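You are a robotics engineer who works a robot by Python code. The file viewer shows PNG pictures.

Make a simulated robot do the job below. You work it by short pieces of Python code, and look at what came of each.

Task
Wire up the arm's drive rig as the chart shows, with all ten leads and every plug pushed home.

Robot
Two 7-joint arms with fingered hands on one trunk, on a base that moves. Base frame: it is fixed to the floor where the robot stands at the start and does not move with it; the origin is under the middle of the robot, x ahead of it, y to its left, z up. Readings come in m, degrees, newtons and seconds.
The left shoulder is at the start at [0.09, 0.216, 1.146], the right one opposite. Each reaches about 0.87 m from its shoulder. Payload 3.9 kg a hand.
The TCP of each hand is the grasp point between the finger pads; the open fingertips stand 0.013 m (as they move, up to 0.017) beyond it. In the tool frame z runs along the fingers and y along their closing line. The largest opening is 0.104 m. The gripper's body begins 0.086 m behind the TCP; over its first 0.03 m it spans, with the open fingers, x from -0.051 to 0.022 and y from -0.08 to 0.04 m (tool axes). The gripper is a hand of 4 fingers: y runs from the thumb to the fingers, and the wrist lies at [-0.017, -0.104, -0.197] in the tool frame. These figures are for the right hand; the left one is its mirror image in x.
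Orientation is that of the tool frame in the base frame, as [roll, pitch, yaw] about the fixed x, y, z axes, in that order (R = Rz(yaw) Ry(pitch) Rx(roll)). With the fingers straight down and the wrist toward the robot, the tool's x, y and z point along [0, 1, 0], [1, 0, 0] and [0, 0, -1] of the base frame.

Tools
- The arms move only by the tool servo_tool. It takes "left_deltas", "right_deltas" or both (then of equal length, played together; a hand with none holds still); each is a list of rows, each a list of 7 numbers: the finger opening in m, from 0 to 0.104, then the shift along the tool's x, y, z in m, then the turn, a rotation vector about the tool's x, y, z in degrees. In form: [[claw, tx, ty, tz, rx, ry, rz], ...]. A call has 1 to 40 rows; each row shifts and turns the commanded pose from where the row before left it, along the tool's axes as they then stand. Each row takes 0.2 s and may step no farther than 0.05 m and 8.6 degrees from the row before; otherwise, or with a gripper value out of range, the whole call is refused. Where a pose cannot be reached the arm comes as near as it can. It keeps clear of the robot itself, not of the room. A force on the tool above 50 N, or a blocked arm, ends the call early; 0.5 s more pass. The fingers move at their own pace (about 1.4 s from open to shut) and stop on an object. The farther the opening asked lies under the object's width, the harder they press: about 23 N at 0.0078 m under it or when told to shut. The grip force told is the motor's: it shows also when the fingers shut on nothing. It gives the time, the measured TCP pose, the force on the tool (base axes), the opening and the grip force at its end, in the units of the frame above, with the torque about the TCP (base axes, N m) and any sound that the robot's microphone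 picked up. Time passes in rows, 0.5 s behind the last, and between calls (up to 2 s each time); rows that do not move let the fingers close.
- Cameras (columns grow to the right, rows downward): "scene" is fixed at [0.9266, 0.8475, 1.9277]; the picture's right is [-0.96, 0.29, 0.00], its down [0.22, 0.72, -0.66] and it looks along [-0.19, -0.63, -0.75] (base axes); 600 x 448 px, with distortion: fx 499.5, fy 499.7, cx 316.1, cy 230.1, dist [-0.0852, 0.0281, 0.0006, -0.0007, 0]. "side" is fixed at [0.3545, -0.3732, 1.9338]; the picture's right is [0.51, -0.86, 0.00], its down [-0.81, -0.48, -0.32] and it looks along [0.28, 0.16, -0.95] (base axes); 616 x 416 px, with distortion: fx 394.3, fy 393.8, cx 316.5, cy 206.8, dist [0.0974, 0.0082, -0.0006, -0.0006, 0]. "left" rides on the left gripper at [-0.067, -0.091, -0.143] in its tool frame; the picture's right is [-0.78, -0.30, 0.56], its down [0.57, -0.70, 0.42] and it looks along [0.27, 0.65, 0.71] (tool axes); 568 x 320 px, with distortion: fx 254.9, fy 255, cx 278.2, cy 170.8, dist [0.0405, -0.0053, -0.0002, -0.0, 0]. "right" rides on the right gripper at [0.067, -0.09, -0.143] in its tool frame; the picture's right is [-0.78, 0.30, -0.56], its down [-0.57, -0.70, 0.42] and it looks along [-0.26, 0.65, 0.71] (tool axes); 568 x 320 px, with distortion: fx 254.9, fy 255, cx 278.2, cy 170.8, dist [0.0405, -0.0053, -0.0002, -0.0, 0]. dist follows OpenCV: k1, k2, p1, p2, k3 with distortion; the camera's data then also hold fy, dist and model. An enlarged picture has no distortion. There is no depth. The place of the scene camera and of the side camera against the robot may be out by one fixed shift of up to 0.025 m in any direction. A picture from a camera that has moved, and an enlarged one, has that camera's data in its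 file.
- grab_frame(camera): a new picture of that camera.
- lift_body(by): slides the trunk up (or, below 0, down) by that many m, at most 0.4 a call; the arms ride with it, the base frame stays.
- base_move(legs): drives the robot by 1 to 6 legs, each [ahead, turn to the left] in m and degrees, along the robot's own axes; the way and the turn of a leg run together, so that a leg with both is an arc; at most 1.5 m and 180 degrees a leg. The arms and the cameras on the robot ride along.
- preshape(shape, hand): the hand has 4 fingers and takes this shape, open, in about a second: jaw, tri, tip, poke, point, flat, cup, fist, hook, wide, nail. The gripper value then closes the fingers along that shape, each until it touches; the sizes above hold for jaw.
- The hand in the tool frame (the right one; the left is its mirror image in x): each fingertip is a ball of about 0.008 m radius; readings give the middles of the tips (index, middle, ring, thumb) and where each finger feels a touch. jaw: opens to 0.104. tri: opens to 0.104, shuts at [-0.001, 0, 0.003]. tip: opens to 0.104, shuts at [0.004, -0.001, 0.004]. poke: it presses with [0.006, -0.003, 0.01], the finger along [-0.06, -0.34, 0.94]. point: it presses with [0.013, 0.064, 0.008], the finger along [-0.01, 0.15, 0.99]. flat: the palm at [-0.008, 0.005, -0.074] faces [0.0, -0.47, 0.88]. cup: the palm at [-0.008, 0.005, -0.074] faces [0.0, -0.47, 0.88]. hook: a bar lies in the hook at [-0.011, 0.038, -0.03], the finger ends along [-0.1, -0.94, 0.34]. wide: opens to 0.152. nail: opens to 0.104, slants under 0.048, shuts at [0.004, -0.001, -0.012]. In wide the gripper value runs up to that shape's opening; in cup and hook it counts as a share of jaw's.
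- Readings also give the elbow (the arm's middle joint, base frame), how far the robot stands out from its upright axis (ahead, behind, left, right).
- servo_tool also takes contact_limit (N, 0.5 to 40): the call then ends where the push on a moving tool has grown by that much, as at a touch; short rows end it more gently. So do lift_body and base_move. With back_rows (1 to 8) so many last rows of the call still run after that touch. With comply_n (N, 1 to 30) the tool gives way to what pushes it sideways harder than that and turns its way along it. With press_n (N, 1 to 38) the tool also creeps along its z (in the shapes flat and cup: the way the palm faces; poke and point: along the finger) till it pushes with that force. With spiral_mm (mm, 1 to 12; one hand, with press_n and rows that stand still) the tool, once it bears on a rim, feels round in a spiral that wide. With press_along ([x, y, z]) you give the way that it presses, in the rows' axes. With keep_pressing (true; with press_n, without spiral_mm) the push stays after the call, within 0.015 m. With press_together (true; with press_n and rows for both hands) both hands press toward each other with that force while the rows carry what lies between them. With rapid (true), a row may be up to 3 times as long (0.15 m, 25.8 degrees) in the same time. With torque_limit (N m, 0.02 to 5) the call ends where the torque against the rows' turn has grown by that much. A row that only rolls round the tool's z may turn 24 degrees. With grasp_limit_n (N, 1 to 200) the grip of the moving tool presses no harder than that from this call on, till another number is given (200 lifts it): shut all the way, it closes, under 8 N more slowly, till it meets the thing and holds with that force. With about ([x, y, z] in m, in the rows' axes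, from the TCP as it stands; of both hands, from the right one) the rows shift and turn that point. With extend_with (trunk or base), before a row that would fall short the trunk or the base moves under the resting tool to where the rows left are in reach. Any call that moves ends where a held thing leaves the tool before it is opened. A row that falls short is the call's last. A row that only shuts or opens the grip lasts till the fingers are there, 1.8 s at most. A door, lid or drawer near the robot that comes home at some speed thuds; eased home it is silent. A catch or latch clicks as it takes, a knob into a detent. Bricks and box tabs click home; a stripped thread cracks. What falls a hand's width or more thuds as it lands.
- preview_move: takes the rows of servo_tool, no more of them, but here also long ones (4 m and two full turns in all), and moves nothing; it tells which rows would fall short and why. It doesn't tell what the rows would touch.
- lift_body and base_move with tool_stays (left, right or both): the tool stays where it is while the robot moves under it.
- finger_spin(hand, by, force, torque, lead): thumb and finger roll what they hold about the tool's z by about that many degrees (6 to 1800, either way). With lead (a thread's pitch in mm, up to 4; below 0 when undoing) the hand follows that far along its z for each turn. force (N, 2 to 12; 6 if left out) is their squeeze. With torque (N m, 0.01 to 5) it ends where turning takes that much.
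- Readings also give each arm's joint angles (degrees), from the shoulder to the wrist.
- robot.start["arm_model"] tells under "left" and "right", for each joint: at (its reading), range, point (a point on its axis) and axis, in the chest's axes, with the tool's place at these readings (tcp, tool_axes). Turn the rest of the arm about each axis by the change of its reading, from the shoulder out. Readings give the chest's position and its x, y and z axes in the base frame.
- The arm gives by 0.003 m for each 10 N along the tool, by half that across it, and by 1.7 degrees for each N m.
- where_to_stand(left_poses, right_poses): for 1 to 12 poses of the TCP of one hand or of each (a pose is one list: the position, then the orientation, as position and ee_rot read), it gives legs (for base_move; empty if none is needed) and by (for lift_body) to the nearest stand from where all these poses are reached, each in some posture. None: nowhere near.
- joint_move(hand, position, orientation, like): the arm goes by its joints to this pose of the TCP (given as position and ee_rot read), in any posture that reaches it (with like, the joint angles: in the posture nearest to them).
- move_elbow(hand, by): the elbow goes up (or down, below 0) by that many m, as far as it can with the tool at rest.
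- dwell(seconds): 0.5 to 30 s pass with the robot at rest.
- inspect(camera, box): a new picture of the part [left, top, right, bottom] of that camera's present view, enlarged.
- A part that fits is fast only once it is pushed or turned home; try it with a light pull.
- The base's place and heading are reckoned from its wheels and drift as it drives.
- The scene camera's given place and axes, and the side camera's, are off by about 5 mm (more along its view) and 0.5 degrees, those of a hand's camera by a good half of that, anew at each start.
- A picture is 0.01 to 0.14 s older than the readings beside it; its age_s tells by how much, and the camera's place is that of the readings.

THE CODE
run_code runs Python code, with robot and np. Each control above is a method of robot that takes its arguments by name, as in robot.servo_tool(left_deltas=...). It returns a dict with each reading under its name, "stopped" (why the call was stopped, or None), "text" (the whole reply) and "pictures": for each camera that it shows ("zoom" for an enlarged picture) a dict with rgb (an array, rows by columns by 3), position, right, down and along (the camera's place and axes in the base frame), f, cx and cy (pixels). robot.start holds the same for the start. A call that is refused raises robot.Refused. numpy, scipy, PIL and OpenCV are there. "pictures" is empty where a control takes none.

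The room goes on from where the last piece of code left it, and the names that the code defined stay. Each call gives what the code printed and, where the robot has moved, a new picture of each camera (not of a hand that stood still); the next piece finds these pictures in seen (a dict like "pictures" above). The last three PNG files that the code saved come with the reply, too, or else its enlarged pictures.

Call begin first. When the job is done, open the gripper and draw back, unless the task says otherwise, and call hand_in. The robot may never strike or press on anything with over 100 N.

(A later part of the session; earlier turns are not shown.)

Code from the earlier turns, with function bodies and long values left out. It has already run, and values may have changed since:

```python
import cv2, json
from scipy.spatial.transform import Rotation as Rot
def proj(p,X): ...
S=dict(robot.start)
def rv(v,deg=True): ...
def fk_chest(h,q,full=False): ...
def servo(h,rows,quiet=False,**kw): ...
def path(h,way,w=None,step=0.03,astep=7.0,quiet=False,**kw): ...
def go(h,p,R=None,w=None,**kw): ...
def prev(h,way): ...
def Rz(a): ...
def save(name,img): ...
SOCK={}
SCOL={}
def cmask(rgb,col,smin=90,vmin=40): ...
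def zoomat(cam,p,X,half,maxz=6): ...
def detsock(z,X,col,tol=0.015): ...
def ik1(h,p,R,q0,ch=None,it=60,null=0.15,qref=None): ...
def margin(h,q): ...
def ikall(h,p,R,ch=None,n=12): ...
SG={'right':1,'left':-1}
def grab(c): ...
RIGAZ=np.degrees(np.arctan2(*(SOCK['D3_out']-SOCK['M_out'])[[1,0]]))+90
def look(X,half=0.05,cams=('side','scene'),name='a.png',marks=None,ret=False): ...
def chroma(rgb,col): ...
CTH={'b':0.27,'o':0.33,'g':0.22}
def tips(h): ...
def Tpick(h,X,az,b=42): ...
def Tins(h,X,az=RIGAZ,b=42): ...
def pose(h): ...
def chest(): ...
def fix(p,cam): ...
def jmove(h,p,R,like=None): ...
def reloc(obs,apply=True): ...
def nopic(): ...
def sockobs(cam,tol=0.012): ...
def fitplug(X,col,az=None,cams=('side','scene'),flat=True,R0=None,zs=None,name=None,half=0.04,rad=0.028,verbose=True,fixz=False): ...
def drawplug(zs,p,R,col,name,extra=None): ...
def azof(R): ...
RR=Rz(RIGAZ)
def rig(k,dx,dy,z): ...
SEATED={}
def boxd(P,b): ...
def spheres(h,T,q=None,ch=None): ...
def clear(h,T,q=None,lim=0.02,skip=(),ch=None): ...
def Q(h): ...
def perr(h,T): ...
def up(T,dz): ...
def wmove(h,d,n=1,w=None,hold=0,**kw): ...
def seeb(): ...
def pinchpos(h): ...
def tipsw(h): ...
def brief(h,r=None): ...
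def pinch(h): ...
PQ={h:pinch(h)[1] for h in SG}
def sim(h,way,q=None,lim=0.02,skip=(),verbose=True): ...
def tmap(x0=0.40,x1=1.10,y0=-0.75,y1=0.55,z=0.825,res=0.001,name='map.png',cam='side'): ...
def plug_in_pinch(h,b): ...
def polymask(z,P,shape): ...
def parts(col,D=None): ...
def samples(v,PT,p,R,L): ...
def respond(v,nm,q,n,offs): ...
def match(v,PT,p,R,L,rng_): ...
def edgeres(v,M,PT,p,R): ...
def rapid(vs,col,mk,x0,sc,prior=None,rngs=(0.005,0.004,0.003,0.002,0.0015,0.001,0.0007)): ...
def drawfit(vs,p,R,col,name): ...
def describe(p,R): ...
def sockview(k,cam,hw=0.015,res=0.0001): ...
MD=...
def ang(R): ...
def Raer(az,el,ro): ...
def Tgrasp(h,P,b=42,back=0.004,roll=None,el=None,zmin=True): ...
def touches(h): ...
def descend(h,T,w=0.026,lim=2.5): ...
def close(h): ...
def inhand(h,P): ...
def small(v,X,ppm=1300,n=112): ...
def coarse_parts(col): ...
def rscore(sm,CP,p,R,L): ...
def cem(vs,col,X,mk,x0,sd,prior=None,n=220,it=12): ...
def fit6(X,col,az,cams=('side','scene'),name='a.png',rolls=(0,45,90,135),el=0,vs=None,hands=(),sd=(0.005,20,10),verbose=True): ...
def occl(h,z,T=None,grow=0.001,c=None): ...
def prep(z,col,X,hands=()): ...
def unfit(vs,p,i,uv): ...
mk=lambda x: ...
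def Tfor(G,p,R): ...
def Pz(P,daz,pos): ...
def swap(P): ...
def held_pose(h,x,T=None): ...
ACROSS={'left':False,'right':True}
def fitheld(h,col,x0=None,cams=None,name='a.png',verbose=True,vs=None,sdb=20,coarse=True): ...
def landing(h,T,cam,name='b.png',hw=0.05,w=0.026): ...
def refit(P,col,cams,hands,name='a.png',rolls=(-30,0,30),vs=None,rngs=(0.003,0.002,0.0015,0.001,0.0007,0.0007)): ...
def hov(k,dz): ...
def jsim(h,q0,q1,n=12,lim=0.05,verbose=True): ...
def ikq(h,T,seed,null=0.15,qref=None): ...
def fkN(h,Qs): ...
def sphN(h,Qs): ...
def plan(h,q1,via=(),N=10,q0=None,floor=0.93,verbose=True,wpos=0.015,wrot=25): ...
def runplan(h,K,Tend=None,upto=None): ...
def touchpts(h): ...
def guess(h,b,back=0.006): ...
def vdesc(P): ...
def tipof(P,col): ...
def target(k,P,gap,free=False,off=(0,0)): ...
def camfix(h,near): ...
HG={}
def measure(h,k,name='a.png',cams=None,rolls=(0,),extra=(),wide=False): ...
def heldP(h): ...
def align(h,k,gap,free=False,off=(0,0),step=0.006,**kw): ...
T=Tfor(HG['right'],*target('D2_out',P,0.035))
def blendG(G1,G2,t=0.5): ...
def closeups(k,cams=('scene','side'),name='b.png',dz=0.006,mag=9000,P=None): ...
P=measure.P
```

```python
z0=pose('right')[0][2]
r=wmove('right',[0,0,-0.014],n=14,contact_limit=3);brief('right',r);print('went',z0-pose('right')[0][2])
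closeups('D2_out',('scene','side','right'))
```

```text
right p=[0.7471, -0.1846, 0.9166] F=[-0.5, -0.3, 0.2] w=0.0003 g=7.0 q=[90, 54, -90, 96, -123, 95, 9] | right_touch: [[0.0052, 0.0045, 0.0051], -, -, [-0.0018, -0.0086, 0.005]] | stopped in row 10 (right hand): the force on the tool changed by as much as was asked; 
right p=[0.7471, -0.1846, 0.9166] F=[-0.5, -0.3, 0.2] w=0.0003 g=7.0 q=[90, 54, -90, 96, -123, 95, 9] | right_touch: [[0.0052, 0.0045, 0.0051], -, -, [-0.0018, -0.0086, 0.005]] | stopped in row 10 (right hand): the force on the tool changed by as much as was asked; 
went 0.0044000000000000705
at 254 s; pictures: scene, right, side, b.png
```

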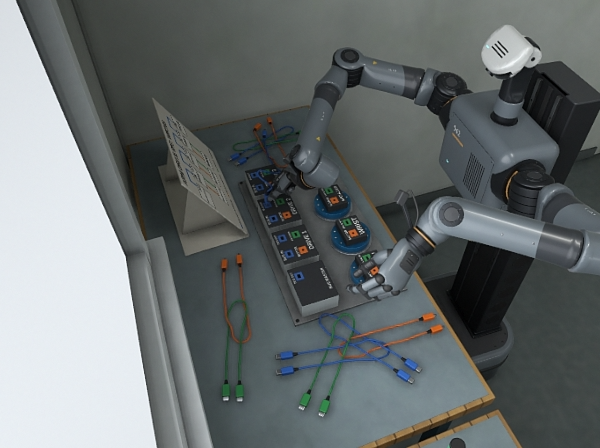

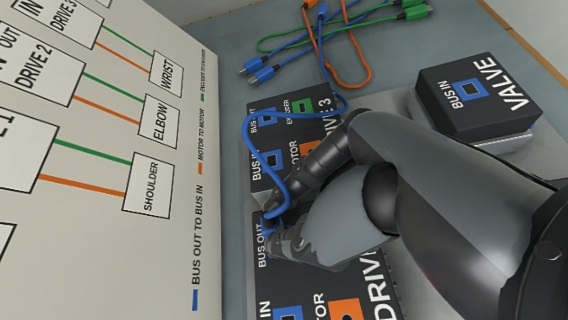

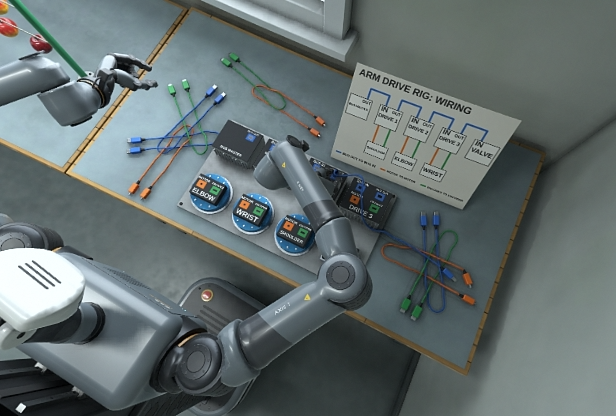

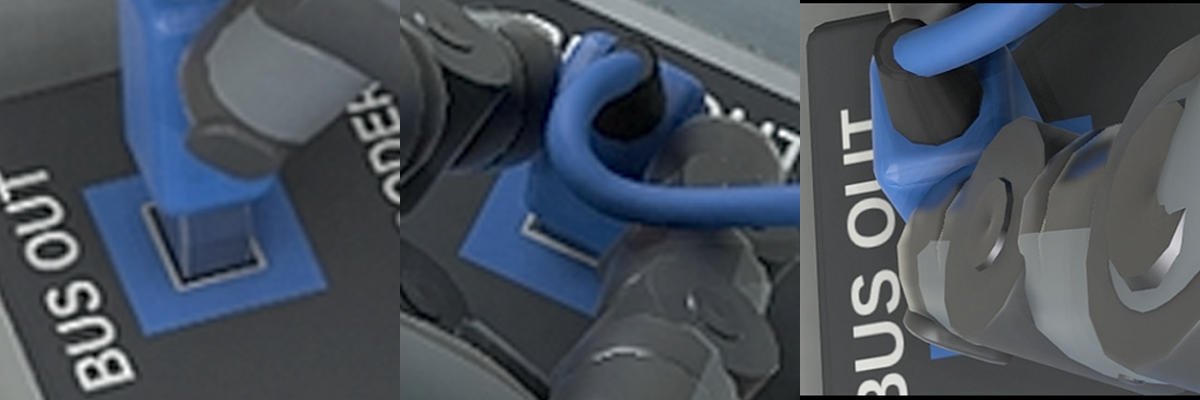

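```python
def extra(r): return ' | '.join(l for l in r['text'].split('\n') if l.strip() and not l.startswith(('t:','left_','right_','trunk travel','robot x','stands out','chest','right joints','left joints')))
servo('right',[[0,0,0,0,0,0,0]]*2,quiet=True,grasp_limit_n=16)
for i in range(8):
    r=wmove('right',[0,0,-0.002],n=2,hold=3);F=S.get('right_mean force')
    print(i,'z %.1f'%((pose('right')[0][2]-z0)*1000),F,'g',S['right_grasp_force'],tips('right'),extra(r))
    if abs(F[2])>9:break
closeups('D2_out',('scene','side','right'))
```

```text
0 z -4.6 [-0.39, 1.49, 3.43] g 16.1 (array([0.0072, 0.0068, 0.0047]), array([-0.0055, -0.0147,  0.0044])) 
1 z -7.2 [-0.4, 2.32, 6.08] g 15.9 (array([0.0072, 0.0068, 0.0047]), array([-0.0061, -0.0142,  0.0038])) 
2 z -7.5 [-0.26, 1.78, 7.69] g 16.3 (array([0.0072, 0.0068, 0.0047]), array([-0.0063, -0.0147,  0.0043])) 
3 z -8.6 [-0.52, 1.81, 9.63] g 16.8 (array([0.0072, 0.0068, 0.0047]), array([-0.0063, -0.0147,  0.0043]))
at 259 s; pictures: scene, right, side, b.png
```

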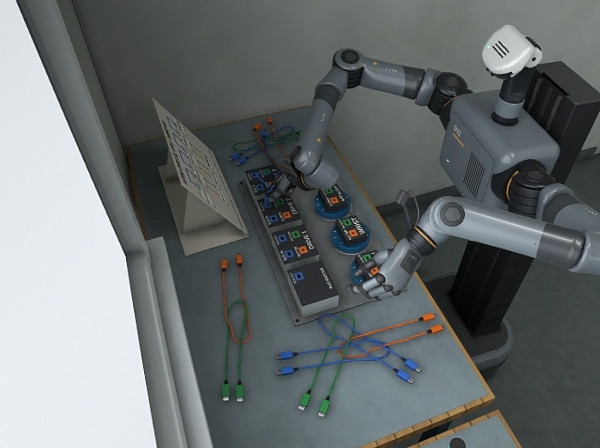

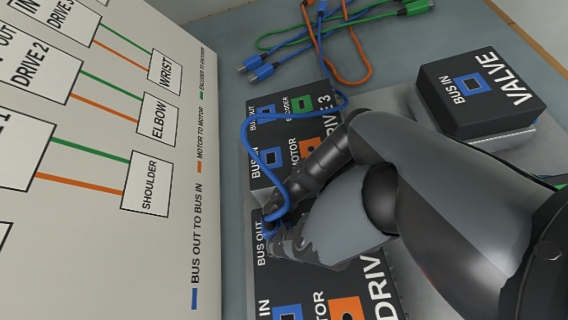

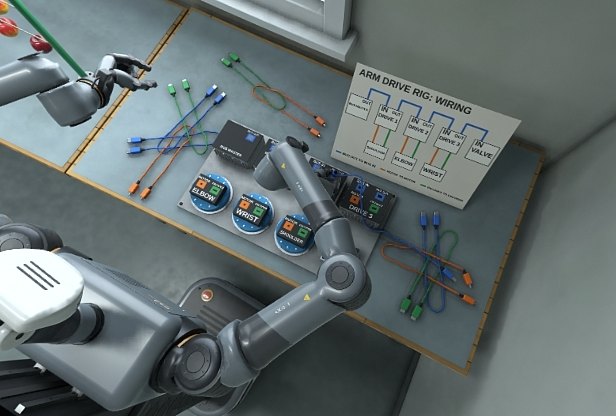

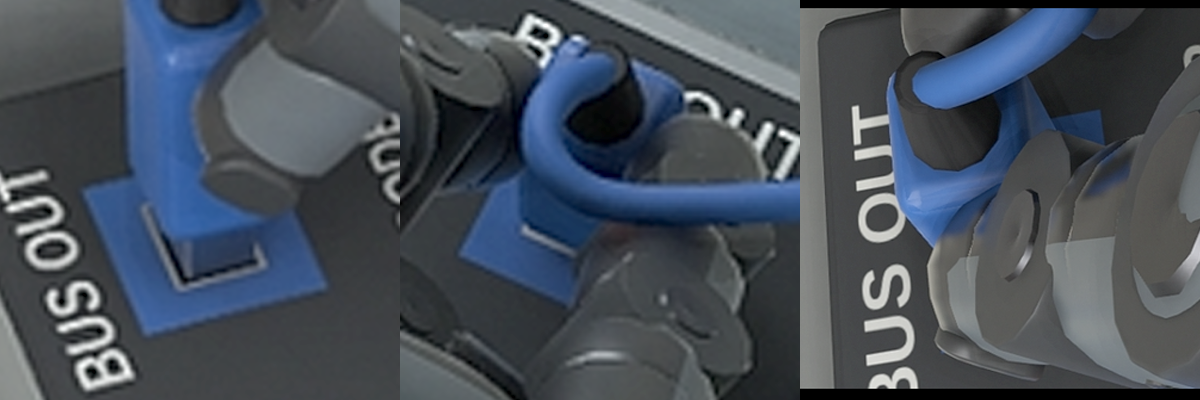

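```python
for i in range(9):
    r=wmove('right',[0,0,-0.002],n=2,hold=3);F=S.get('right_mean force')
    print(i,'z %.1f'%((pose('right')[0][2]-z0)*1000),F,'g',S['right_grasp_force'],S.get('right_touch'),extra(r))
    if abs(F[2])>19 or extra(r):break
closeups('D2_out',('scene','side','right'))
```

```text
0 z -9.7 [-0.43, 0.99, 11.45] g 16.4 [[0.0058, 0.0042, 0.0046], None, None, [-0.0041, -0.0104, 0.0042]] 
1 z -12.1 [0.19, 1.27, 13.72] g 16.1 [[0.0068, 0.0044, 0.0046], None, None, [-0.003, -0.0101, 0.0049]] 
2 z -15.3 [-0.11, 1.37, 11.54] g 16.1 [[0.0045, 0.0035, 0.0046], None, None, [-0.0039, -0.0098, 0.0042]] heard: snap
at 262 s; pictures: scene, right, side, b.png
```

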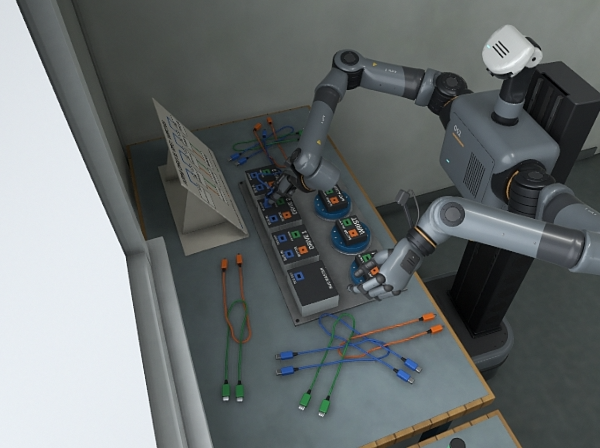

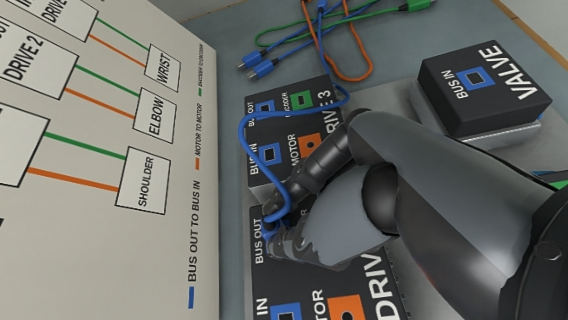

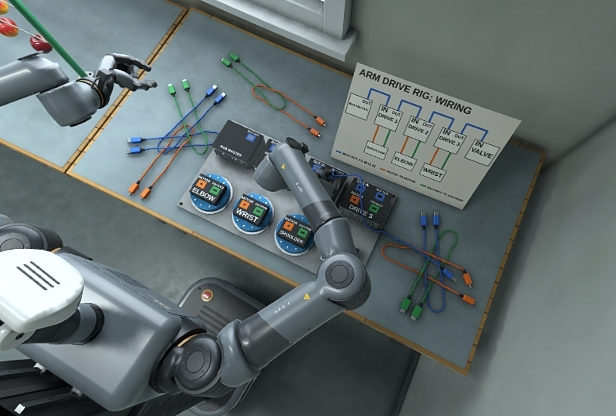

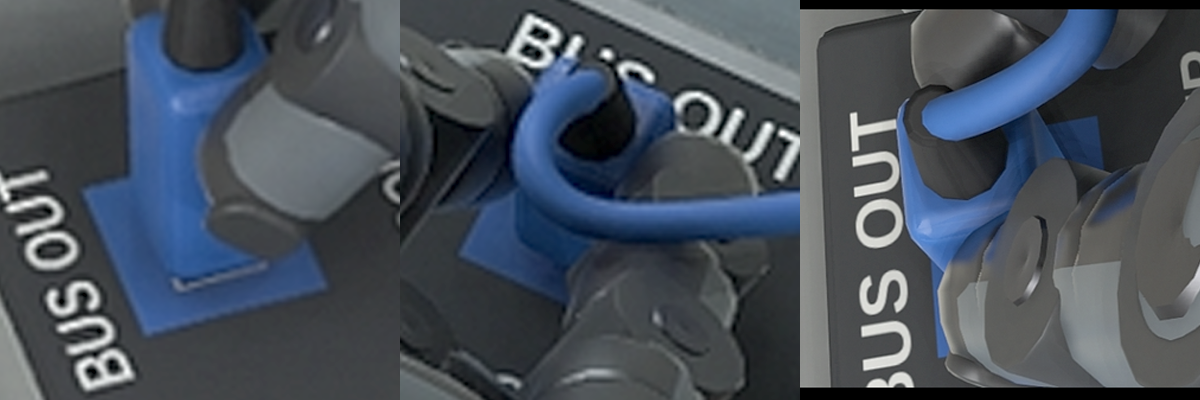

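```python
for i in range(2):
    r=wmove('right',[0,0,-0.0015],n=2,hold=3);F=S.get('right_mean force')
    print(i,'z %.1f'%((pose('right')[0][2]-z0)*1000),F,'g',S['right_grasp_force'],S.get('right_touch'),extra(r))
closeups('D2_out',('scene','side'),name='a.png')
for i in range(8):
    r=wmove('right',[0,0,0.002],n=1,hold=3);F=S.get('right_mean force');print('z %.1f'%((pose('right')[0][2]-z0)*1000),F)
    if F[2]<3:break
servo('right',[[0.028,0,0,0,0,0,0]]*2)
closeups('D2_out',('scene','side','right'))
```

```text
0 z -15.7 [0.57, 1.6, 12.53] g 15.9 [[0.0049, 0.0026, 0.0049], None, None, [-0.0038, -0.0093, 0.0046]] 
1 z -15.2 [0.17, 0.36, 14.71] g 15.5 [[0.0053, 0.0026, 0.0048], None, None, [-0.0043, -0.0099, 0.005]] 
z -15.0 [-0.15, 0.99, 11.01]
z -14.7 [-0.34, 0.92, 8.53]
z -13.8 [0.75, 1.44, 4.68]
z -13.4 [1.53, 2.12, 1.32]
right p=[0.7466, -0.1875, 0.9066] F=[-0.1, 0.4, 0.0] w=0.0276 g=0.1 q=[89, 53, -90, 95, -124, 94, 10]
at 270 s; pictures: scene, right, side, a.png, b.png
```

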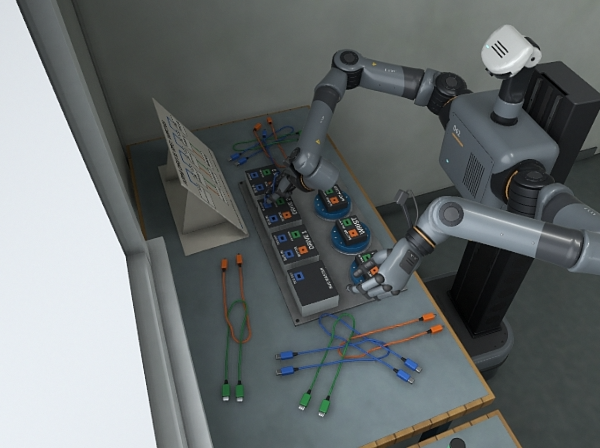

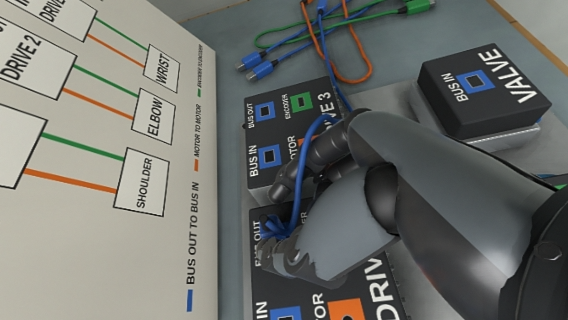

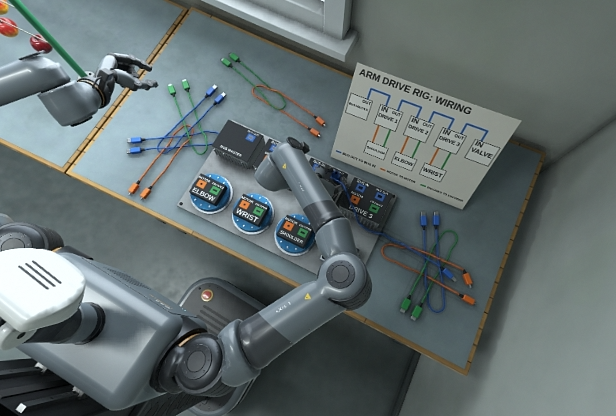

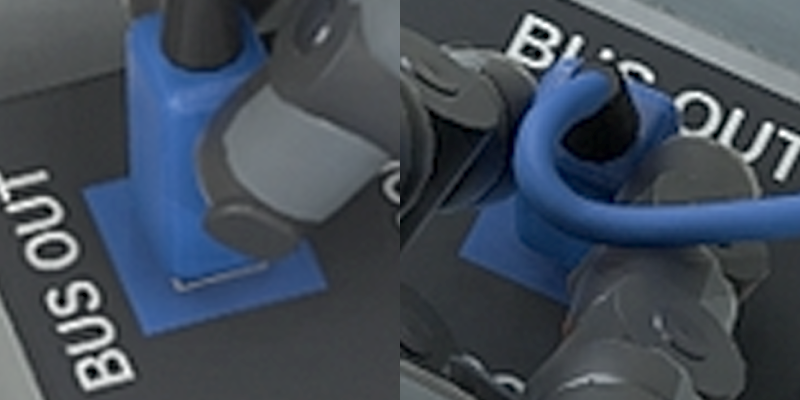

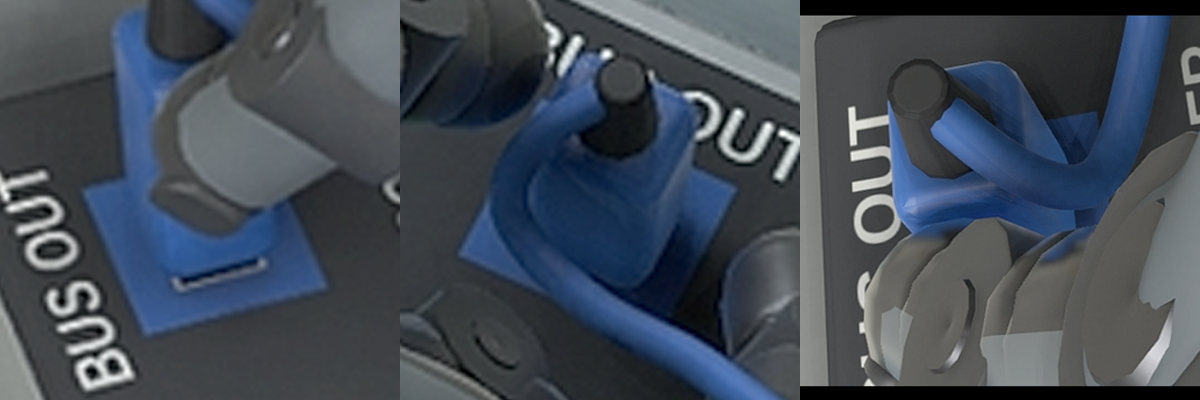

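```python
def seat(k,P=None): SEATED[k]=(SCOL[k],np.array([[0,0,-1.],RR[:,1],np.cross([0,0,-1.],RR[:,1])]).T if P is None else P[1])
seat('D2_out')
R=pose('right')[1]
r=wmove('right',RR@np.array([-0.05,0,0.02]),n=10,contact_limit=3);brief('right',r)
look([0.72,-0.25,0.9],0.08,name='a.png');
```

```text
right p=[0.6968, -0.1886, 0.9255] F=[0.3, -0.5, -0.7] w=0.0275 g=0.0 q=[91, 59, -89, 107, -122, 99, 14]
at 272 s; pictures: scene, right, side, a.png
```

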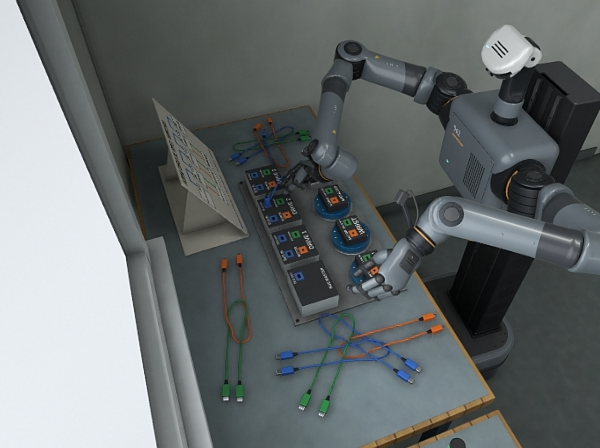

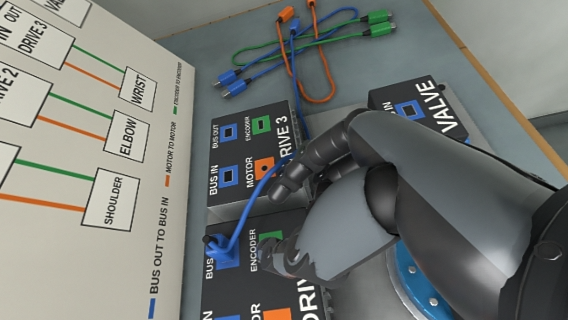

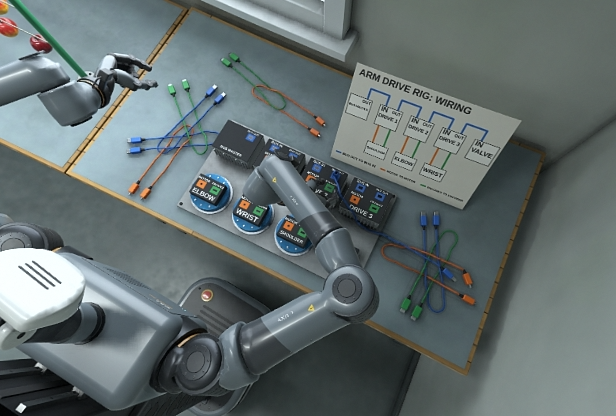

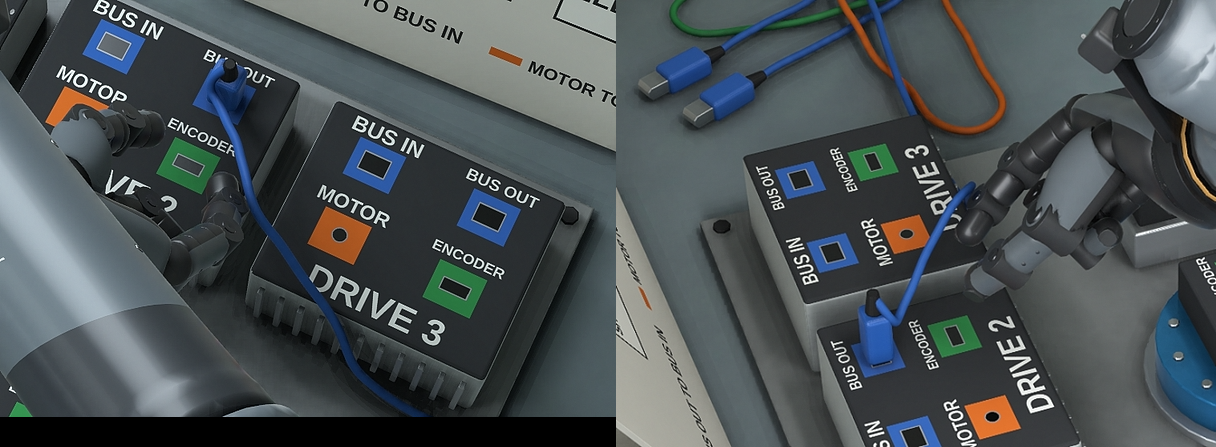

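```python
go('right',*Tins('right',[0.66,-0.22,1.02],RIGAZ,44),quiet=True)
def findplugs(col,x0=0.40,x1=1.10,y0=-0.75,y1=0.55,z=0.83,im=None):
    im=tmap(x0,x1,y0,y1,z,name=None) if im is None else im
    m=((chroma(im,col)>CTH[col])&(cmask(im,col,50,15)>0)).astype(np.uint8);m=cv2.morphologyEx(m,cv2.MORPH_OPEN,cv2.getStructuringElement(cv2.MORPH_ELLIPSE,(11,11)))
    n,lab,st,cen=cv2.connectedComponentsWithStats(m);return [np.array([x1-c[1]*0.001,y1-c[0]*0.001,z]).round(3) for c in cen[1:]]
im=tmap(0.42,0.92,-0.78,-0.1);print(findplugs('b',0.42,0.92,-0.78,-0.1,im=im))
b=fit6([0.665,-0.605,0.829],'b',255,cams=('side','scene','right'),hands=('right',),sd=(0.006,15,5))
```

```text
[array([ 0.806, -0.493,  0.83 ]), array([ 0.786, -0.465,  0.83 ]), array([ 0.777, -0.174,  0.83 ]), array([ 0.68 , -0.587,  0.83 ])]
b p=[ 0.6789 -0.5861  0.8287] az=-105.2 el=-5.8 roll=89.1 ['side', 'scene', 'right'] [48.8 37.8 -3.8] coarse 2125 alts [(83, 89), (71, 17), (64, 73), (63, -50)]
at 273 s; pictures: scene, right, side, map.png, a.png
```

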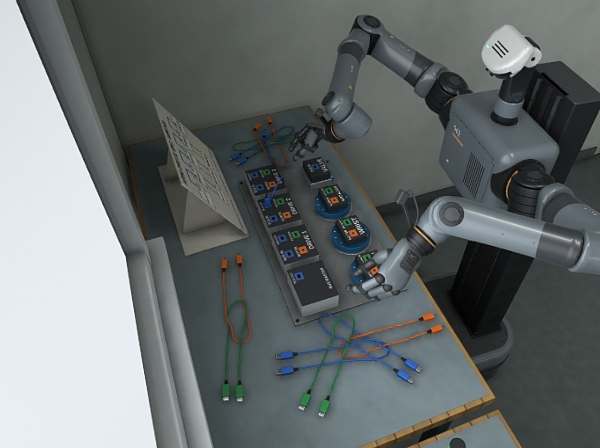

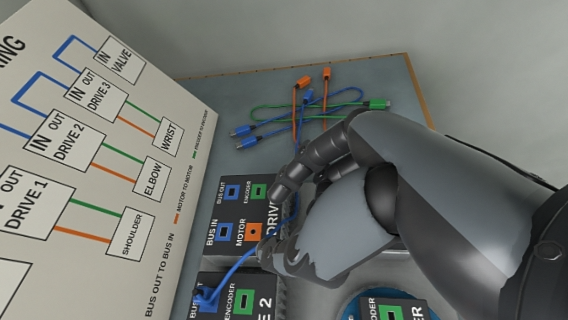

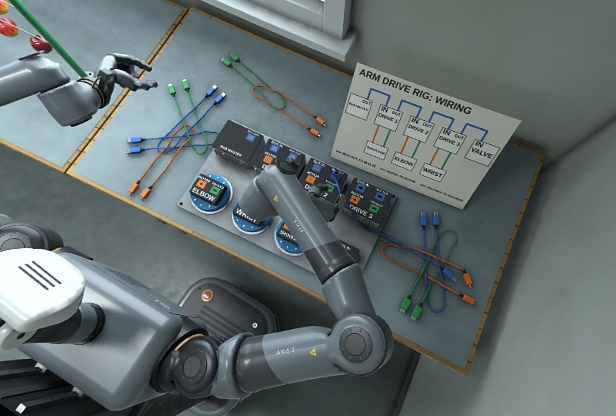

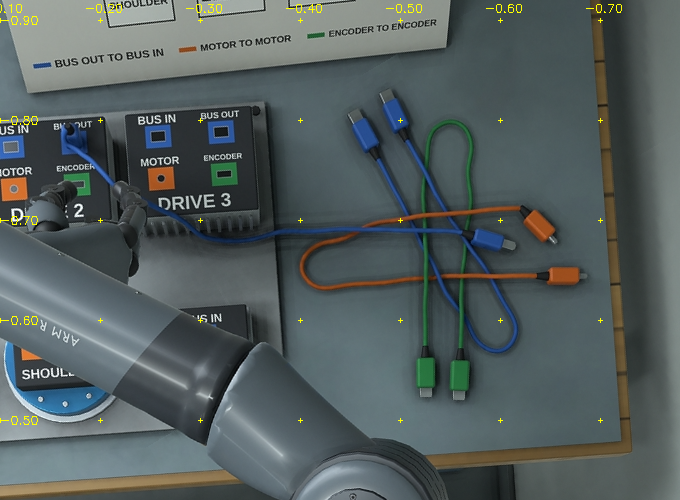

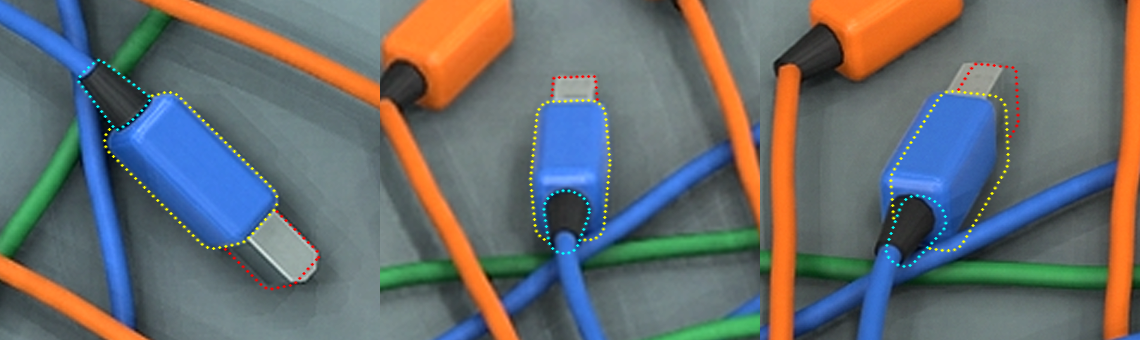

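```python
def cands(h,T,n=10,lim=0.06,seeds=(),show_=True):
    out=[]
    for q in [ik1(h,*T,s) for s in seeds]:
        if q[1]<0.002:out.append(q[0])
    out+=ikall(h,*T,n=n)
    if show_:
        for q in out[:6]:
            c,C=chest();print(np.round(q).astype(int),round(margin(h,q)),'elbow',np.round(c+C@fk_chest(h,q,True)[2][3],2),clear(h,T,q,lim))
    return out
ACROSS['right']=True
T=Tgrasp('right',swap(b),b=42,back=0.005,roll=-2)
landing('right',T,'side',w=0.023)
cands('right',T,lim=0.04)
print();Ti=Tins('right',hov('D3_in',0.022),RIGAZ+90,42);cands('right',Ti,lim=0.04);
```

```text
[ 17  69 -33  93   7 -77  50] 38 elbow [ 0.28 -0.48  1.01] [('table', 'iPIP', 28), ('drives', 'cam', 35)]
[ 22   7  26  84 -43 -62  -2] 30 elbow [ 0.33 -0.26  0.87] [('table', 'fore', -11), ('plate', 'fore', -1), ('drives', 'cam', 35), ('V', 'fore2', -13)]
[ 56 -17  88 101 137  36 120] 6 elbow [ 0.42 -0.13  0.95] [('table', 'iPIP', 28), ('drives', 'cam', 35), ('SH', 'fore', 17), ('V', 'fore2', 23)]
[ 105    9  143   83  -54    2 -102] 4 elbow [ 0.49 -0.18  1.19] [('table', 'iPIP', 28), ('drives', 'cam', 35)]

[ 24  53 -11  98  73 -64  46] 46 elbow [ 0.32 -0.44  0.97] [('drives', 'rPIP', 11)]
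[  29   61  -18   76  -88   57 -157] 15 elbow [ 0.33 -0.46  1.01] [('drives', 'rPIP', 11)]
[ 85 -13  96  84 -30 -96 -25] 10 elbow [ 0.47 -0.11  1.08] [('drives', 'rPIP', 11)]
at 273 s; pictures: b.png
```

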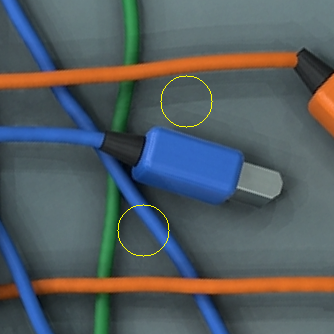

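```python
def moveq(h,T,seed,via=(),N=8,null=0.05,**kw):
    q=ikq(h,T,seed,null);K=plan(h,q,via,N=N,**kw);return runplan(h,K,T)
T=Tgrasp('right',swap(b),b=42,back=0.002,roll=-2)
moveq('right',up(T,0.08),[17,69,-33,93,7,-77,50],via=[[0.66,-0.45,1.02]],N=10)
descend('right',T,w=0.023)
b2=refit(b,'b',('scene','right'),('right',),rolls=(0,));print(inhand('right',b2)[0])
```

```text
plan cost 19.4 dev mm 8 zdev 19 margin 14 step 27.0 other 0.316 {}
right p=[0.6796, -0.5846, 0.9148] F=[0.7, -0.2, -1.0] w=0.0275 g=0.1 q=[20, 78, -31, 100, 17, -81, 47]
right p=[0.6799, -0.5839, 0.8374] F=[-0.7, 0.4, 1.7] w=0.0203 g=0.0 q=[18, 72, -36, 94, 9, -77, 52] | stopped in row 8 (right hand): the force on the tool changed by as much as was asked; 
at [ 1.4  0.6 -3.3] tips z [0.832  0.8326]
b p=[ 0.6793 -0.5844  0.8297] az=-106.5 el=-8.0 roll=88.4 ['scene', 'right'] [19.7 10.1] alts [(30, 88)]
[ 0.0066 -0.0004  0.0057]
at 291 s; pictures: scene, right, side, a.png
```

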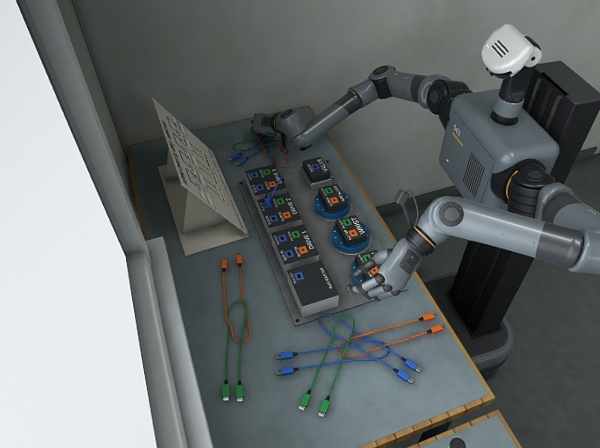

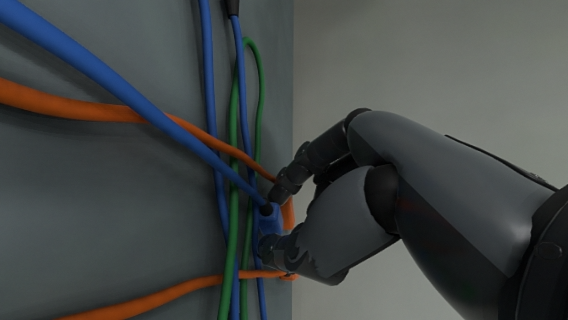

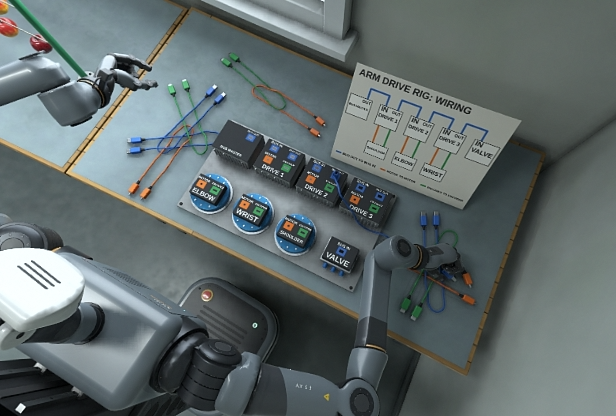

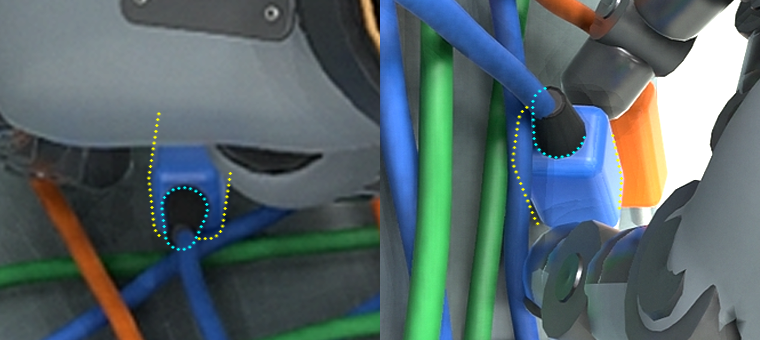

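```python
def close(h,lim=10):
    r=servo(h,[[0,0,0,0,0,0,0]]*3,grasp_limit_n=lim);return r
G0=inhand('right',b2)
close('right')
r=wmove('right',[0,0.004,0.03],n=6);brief('right',r)
HG['right']=G0
P=refit(heldP('right'),'b',('scene','right','side'),('right',),rolls=(0,));HG['right']=inhand('right',P)
look(P[0],0.06,cams=('side','scene'),name='b.png');
```

```text
right p=[0.6799, -0.5845, 0.8373] F=[0.0, -0.4, 0.6] w=0.0066 g=9.7 q=[18, 72, -36, 94, 9, -76, 52] | right_touch: [[0.0053, 0.0038, 0.004], -, -, [-0.0002, -0.0089, 0.0035]]
right p=[0.6811, -0.5814, 0.8672] F=[0.4, 0.5, -0.4] w=0.0066 g=10.3 q=[18, 74, -34, 97, 12, -79, 50] | right_touch: [[0.0047, 0.004, 0.0035], -, -, [0.0001, -0.01, 0.0035]]
b p=[ 0.6767 -0.582   0.8603] az=-102.0 el=-5.3 roll=76.0 ['scene', 'right', 'side'] [13.   6.  19.4] alts [(37, 76)]
at 294 s; pictures: scene, right, side, a.png, b.png
```

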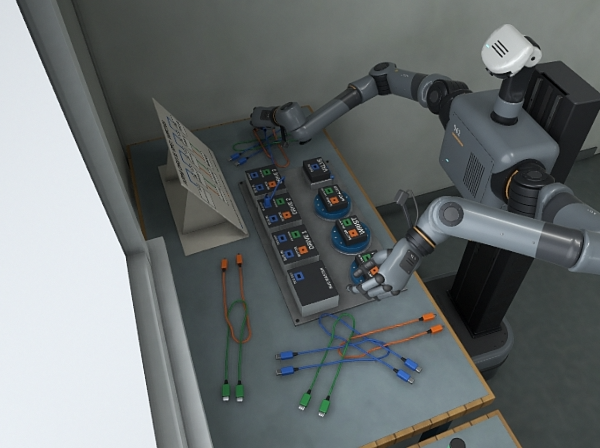

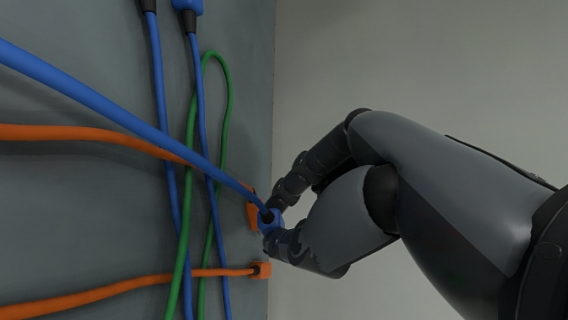

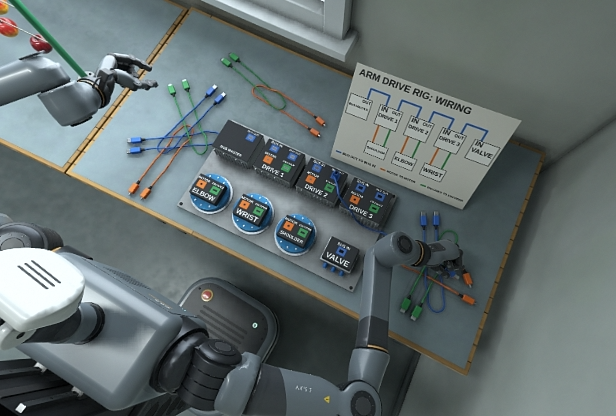

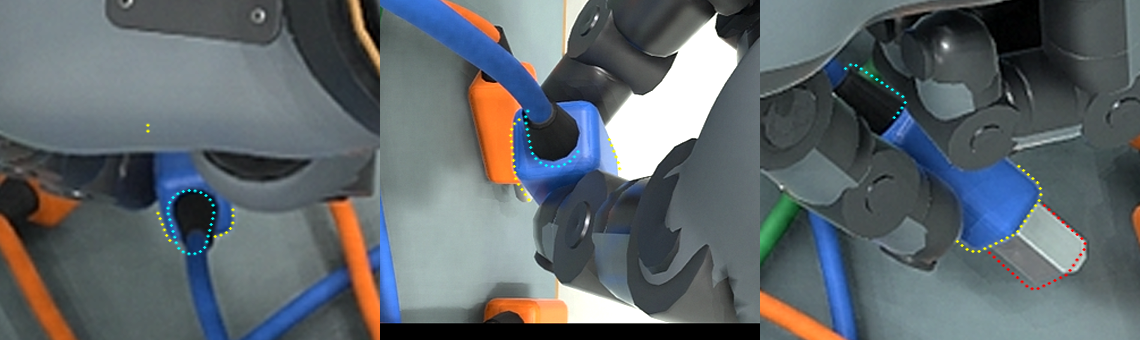

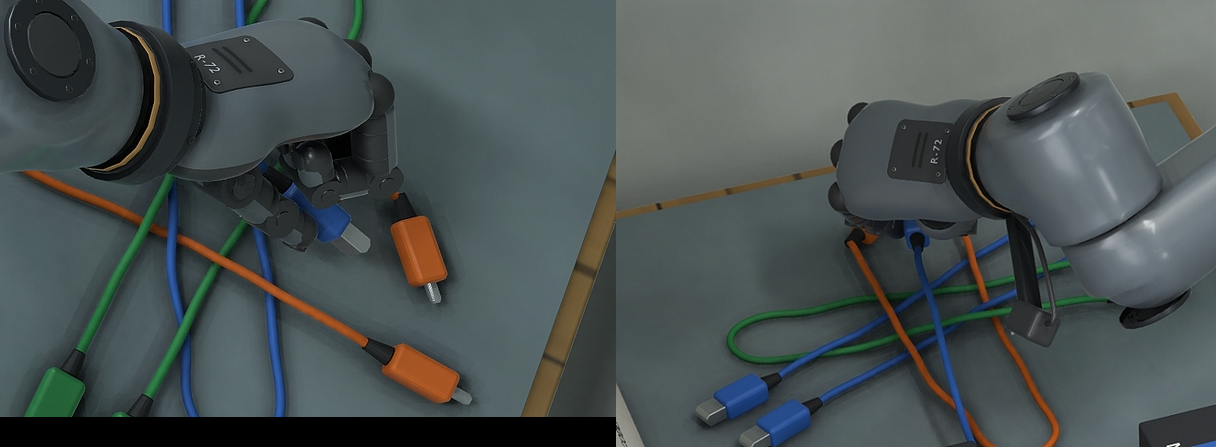

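```python
way=[Tpick('right',[0.70,-0.56,0.98],-90,50),Tpick('right',[0.79,-0.56,1.04],-70,50),Tpick('right',[0.875,-0.56,1.03],-60,50)]
print([round(np.linalg.norm(w[0]-SOCK['D2_out']-[0,0,0.045]),3) for w in way])
sim('right',way,lim=0.05);prev('right',way)
path('right',way,step=0.012,astep=4,contact_limit=4)
look([0.78,-0.36,0.92],0.16,name='a.png');
```

```text
[np.float64(0.386), np.float64(0.397), np.float64(0.41)]
sim margin 36 err 0.0 q [ 52  69 -36  68  50 -46 -13] {}
preview: every row is in reach
right fingertips at the last pose, as now bent (base frame): [[0.883, -0.555, 1.028], [0.856, -0.538, 1.084], [0.854, -0.55, 1.101], [0.863, -0.568, 1.03]]
right p=[0.8755, -0.5612, 1.0337] F=[0.2, 0.2, 0.3] w=0.0065 g=10.5 q=[51, 67, -33, 69, 48, -47, -14] | right_touch: [[0.0069, 0.0034, 0.0044], -, -, [0.0008, -0.0092, 0.0032]]
at 308 s; pictures: scene, right, side, a.png
```

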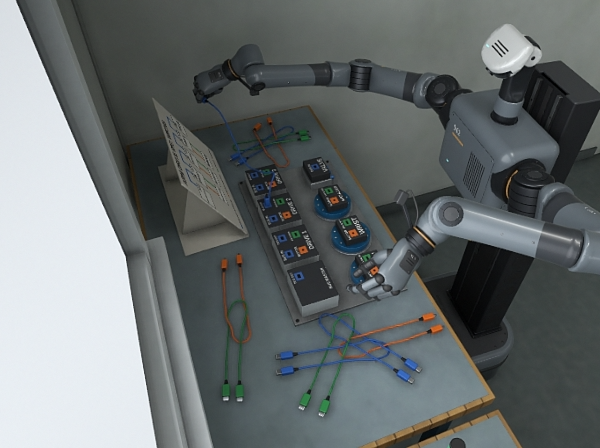

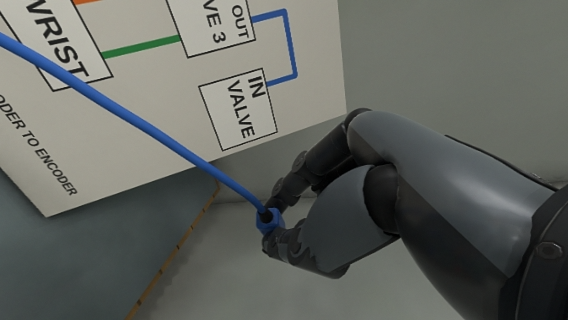

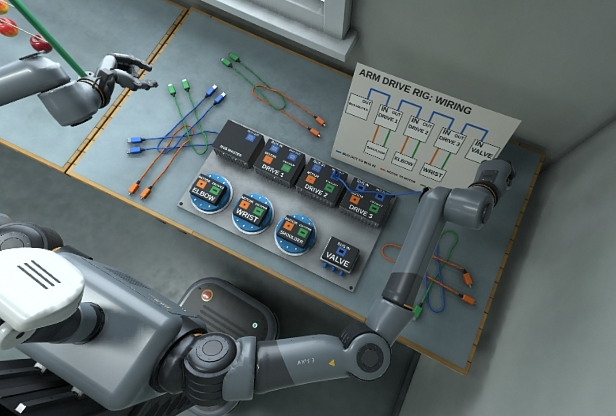

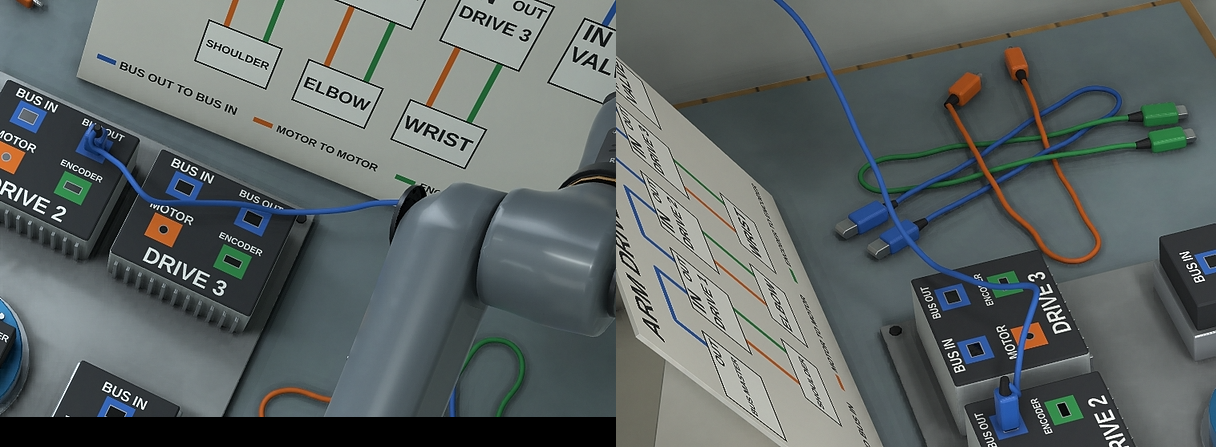

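```python
T=Tpick('right',[0.915,-0.645,1.03],-66,50)
sim('right',[T],lim=0.05)
r=path('right',[T],step=0.004,astep=2,contact_limit=2.5)
print(np.linalg.norm(heldP('right')[0]-heldP('right')[1][:,0]*0.027-SOCK['D2_out']-[0,0,0.044]))
look([0.78,-0.36,0.92],0.16,name='a.png');
```

```text
sim margin 23 err 0.022 q [ 79  57 -76  25  85 -32 -32] {}
right p=[0.91, -0.6336, 1.0339] F=[0.4, 0.3, -0.2] w=0.0057 g=10.5 q=[80, 51, -58, 15, 75, -35, -42] | right_touch: [[0.0058, 0.0029, 0.0044], -, -, [0.001, -0.01, 0.0029]] | right hand out of reach, approached as far as the arm can: row 22 (row 22: the arm is stretched; short by 0.006 m and 0.0 degrees)
0.46274725480408413
at 313 s; pictures: scene, right, side, a.png
```

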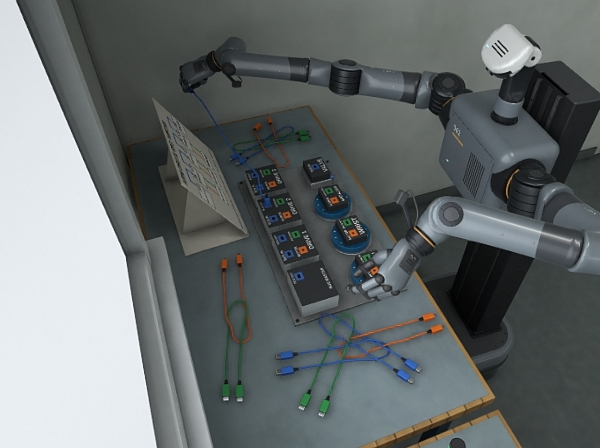

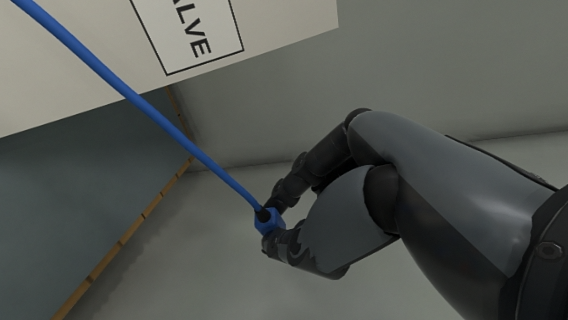

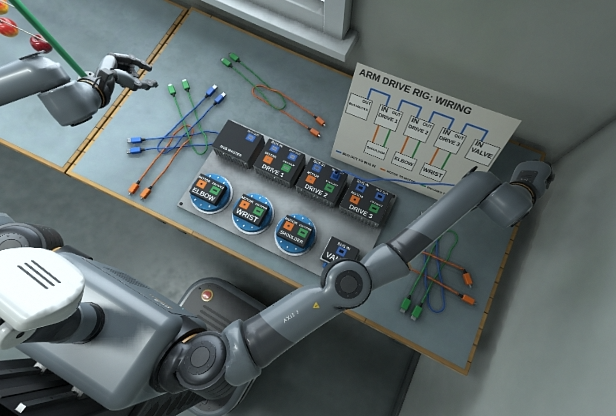

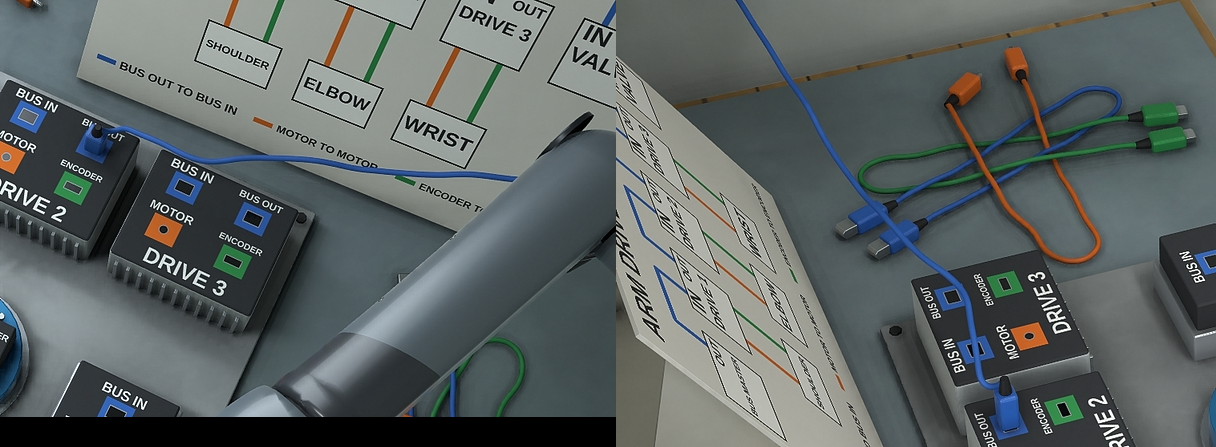

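```python
way=[Tpick('right',[0.92,-0.56,1.02],-62,50),Tpick('right',[0.905,-0.46,1.005],-62,55),Tpick('right',[0.885,-0.39,1.0],-70,70)]
sim('right',way,lim=0.05);prev('right',way)
r=path('right',way,step=0.012,astep=3)
look([0.80,-0.33,0.90],0.14,name='a.png');
```

```text
sim margin 0 err 2.0103 q [ 51  42 -15  76  25 -77   3] {'chart': ('iDIP', 21), 'wall': ('fore2', -59)}
preview: every row is in reach
right fingertips at the last pose, as now bent (base frame): [[0.894, -0.386, 1.0], [0.878, -0.385, 1.063], [0.875, -0.401, 1.075], [0.871, -0.396, 1.001]]
right p=[0.8868, -0.3927, 1.0062] F=[0.4, 0.9, -0.5] w=0.0057 g=9.6 q=[63, 59, -46, 74, 49, -65, 17] | right_touch: [[0.0057, 0.0029, 0.004], -, -, [-0.0003, -0.0102, 0.0025]]
at 319 s; pictures: scene, right, side, a.png
```

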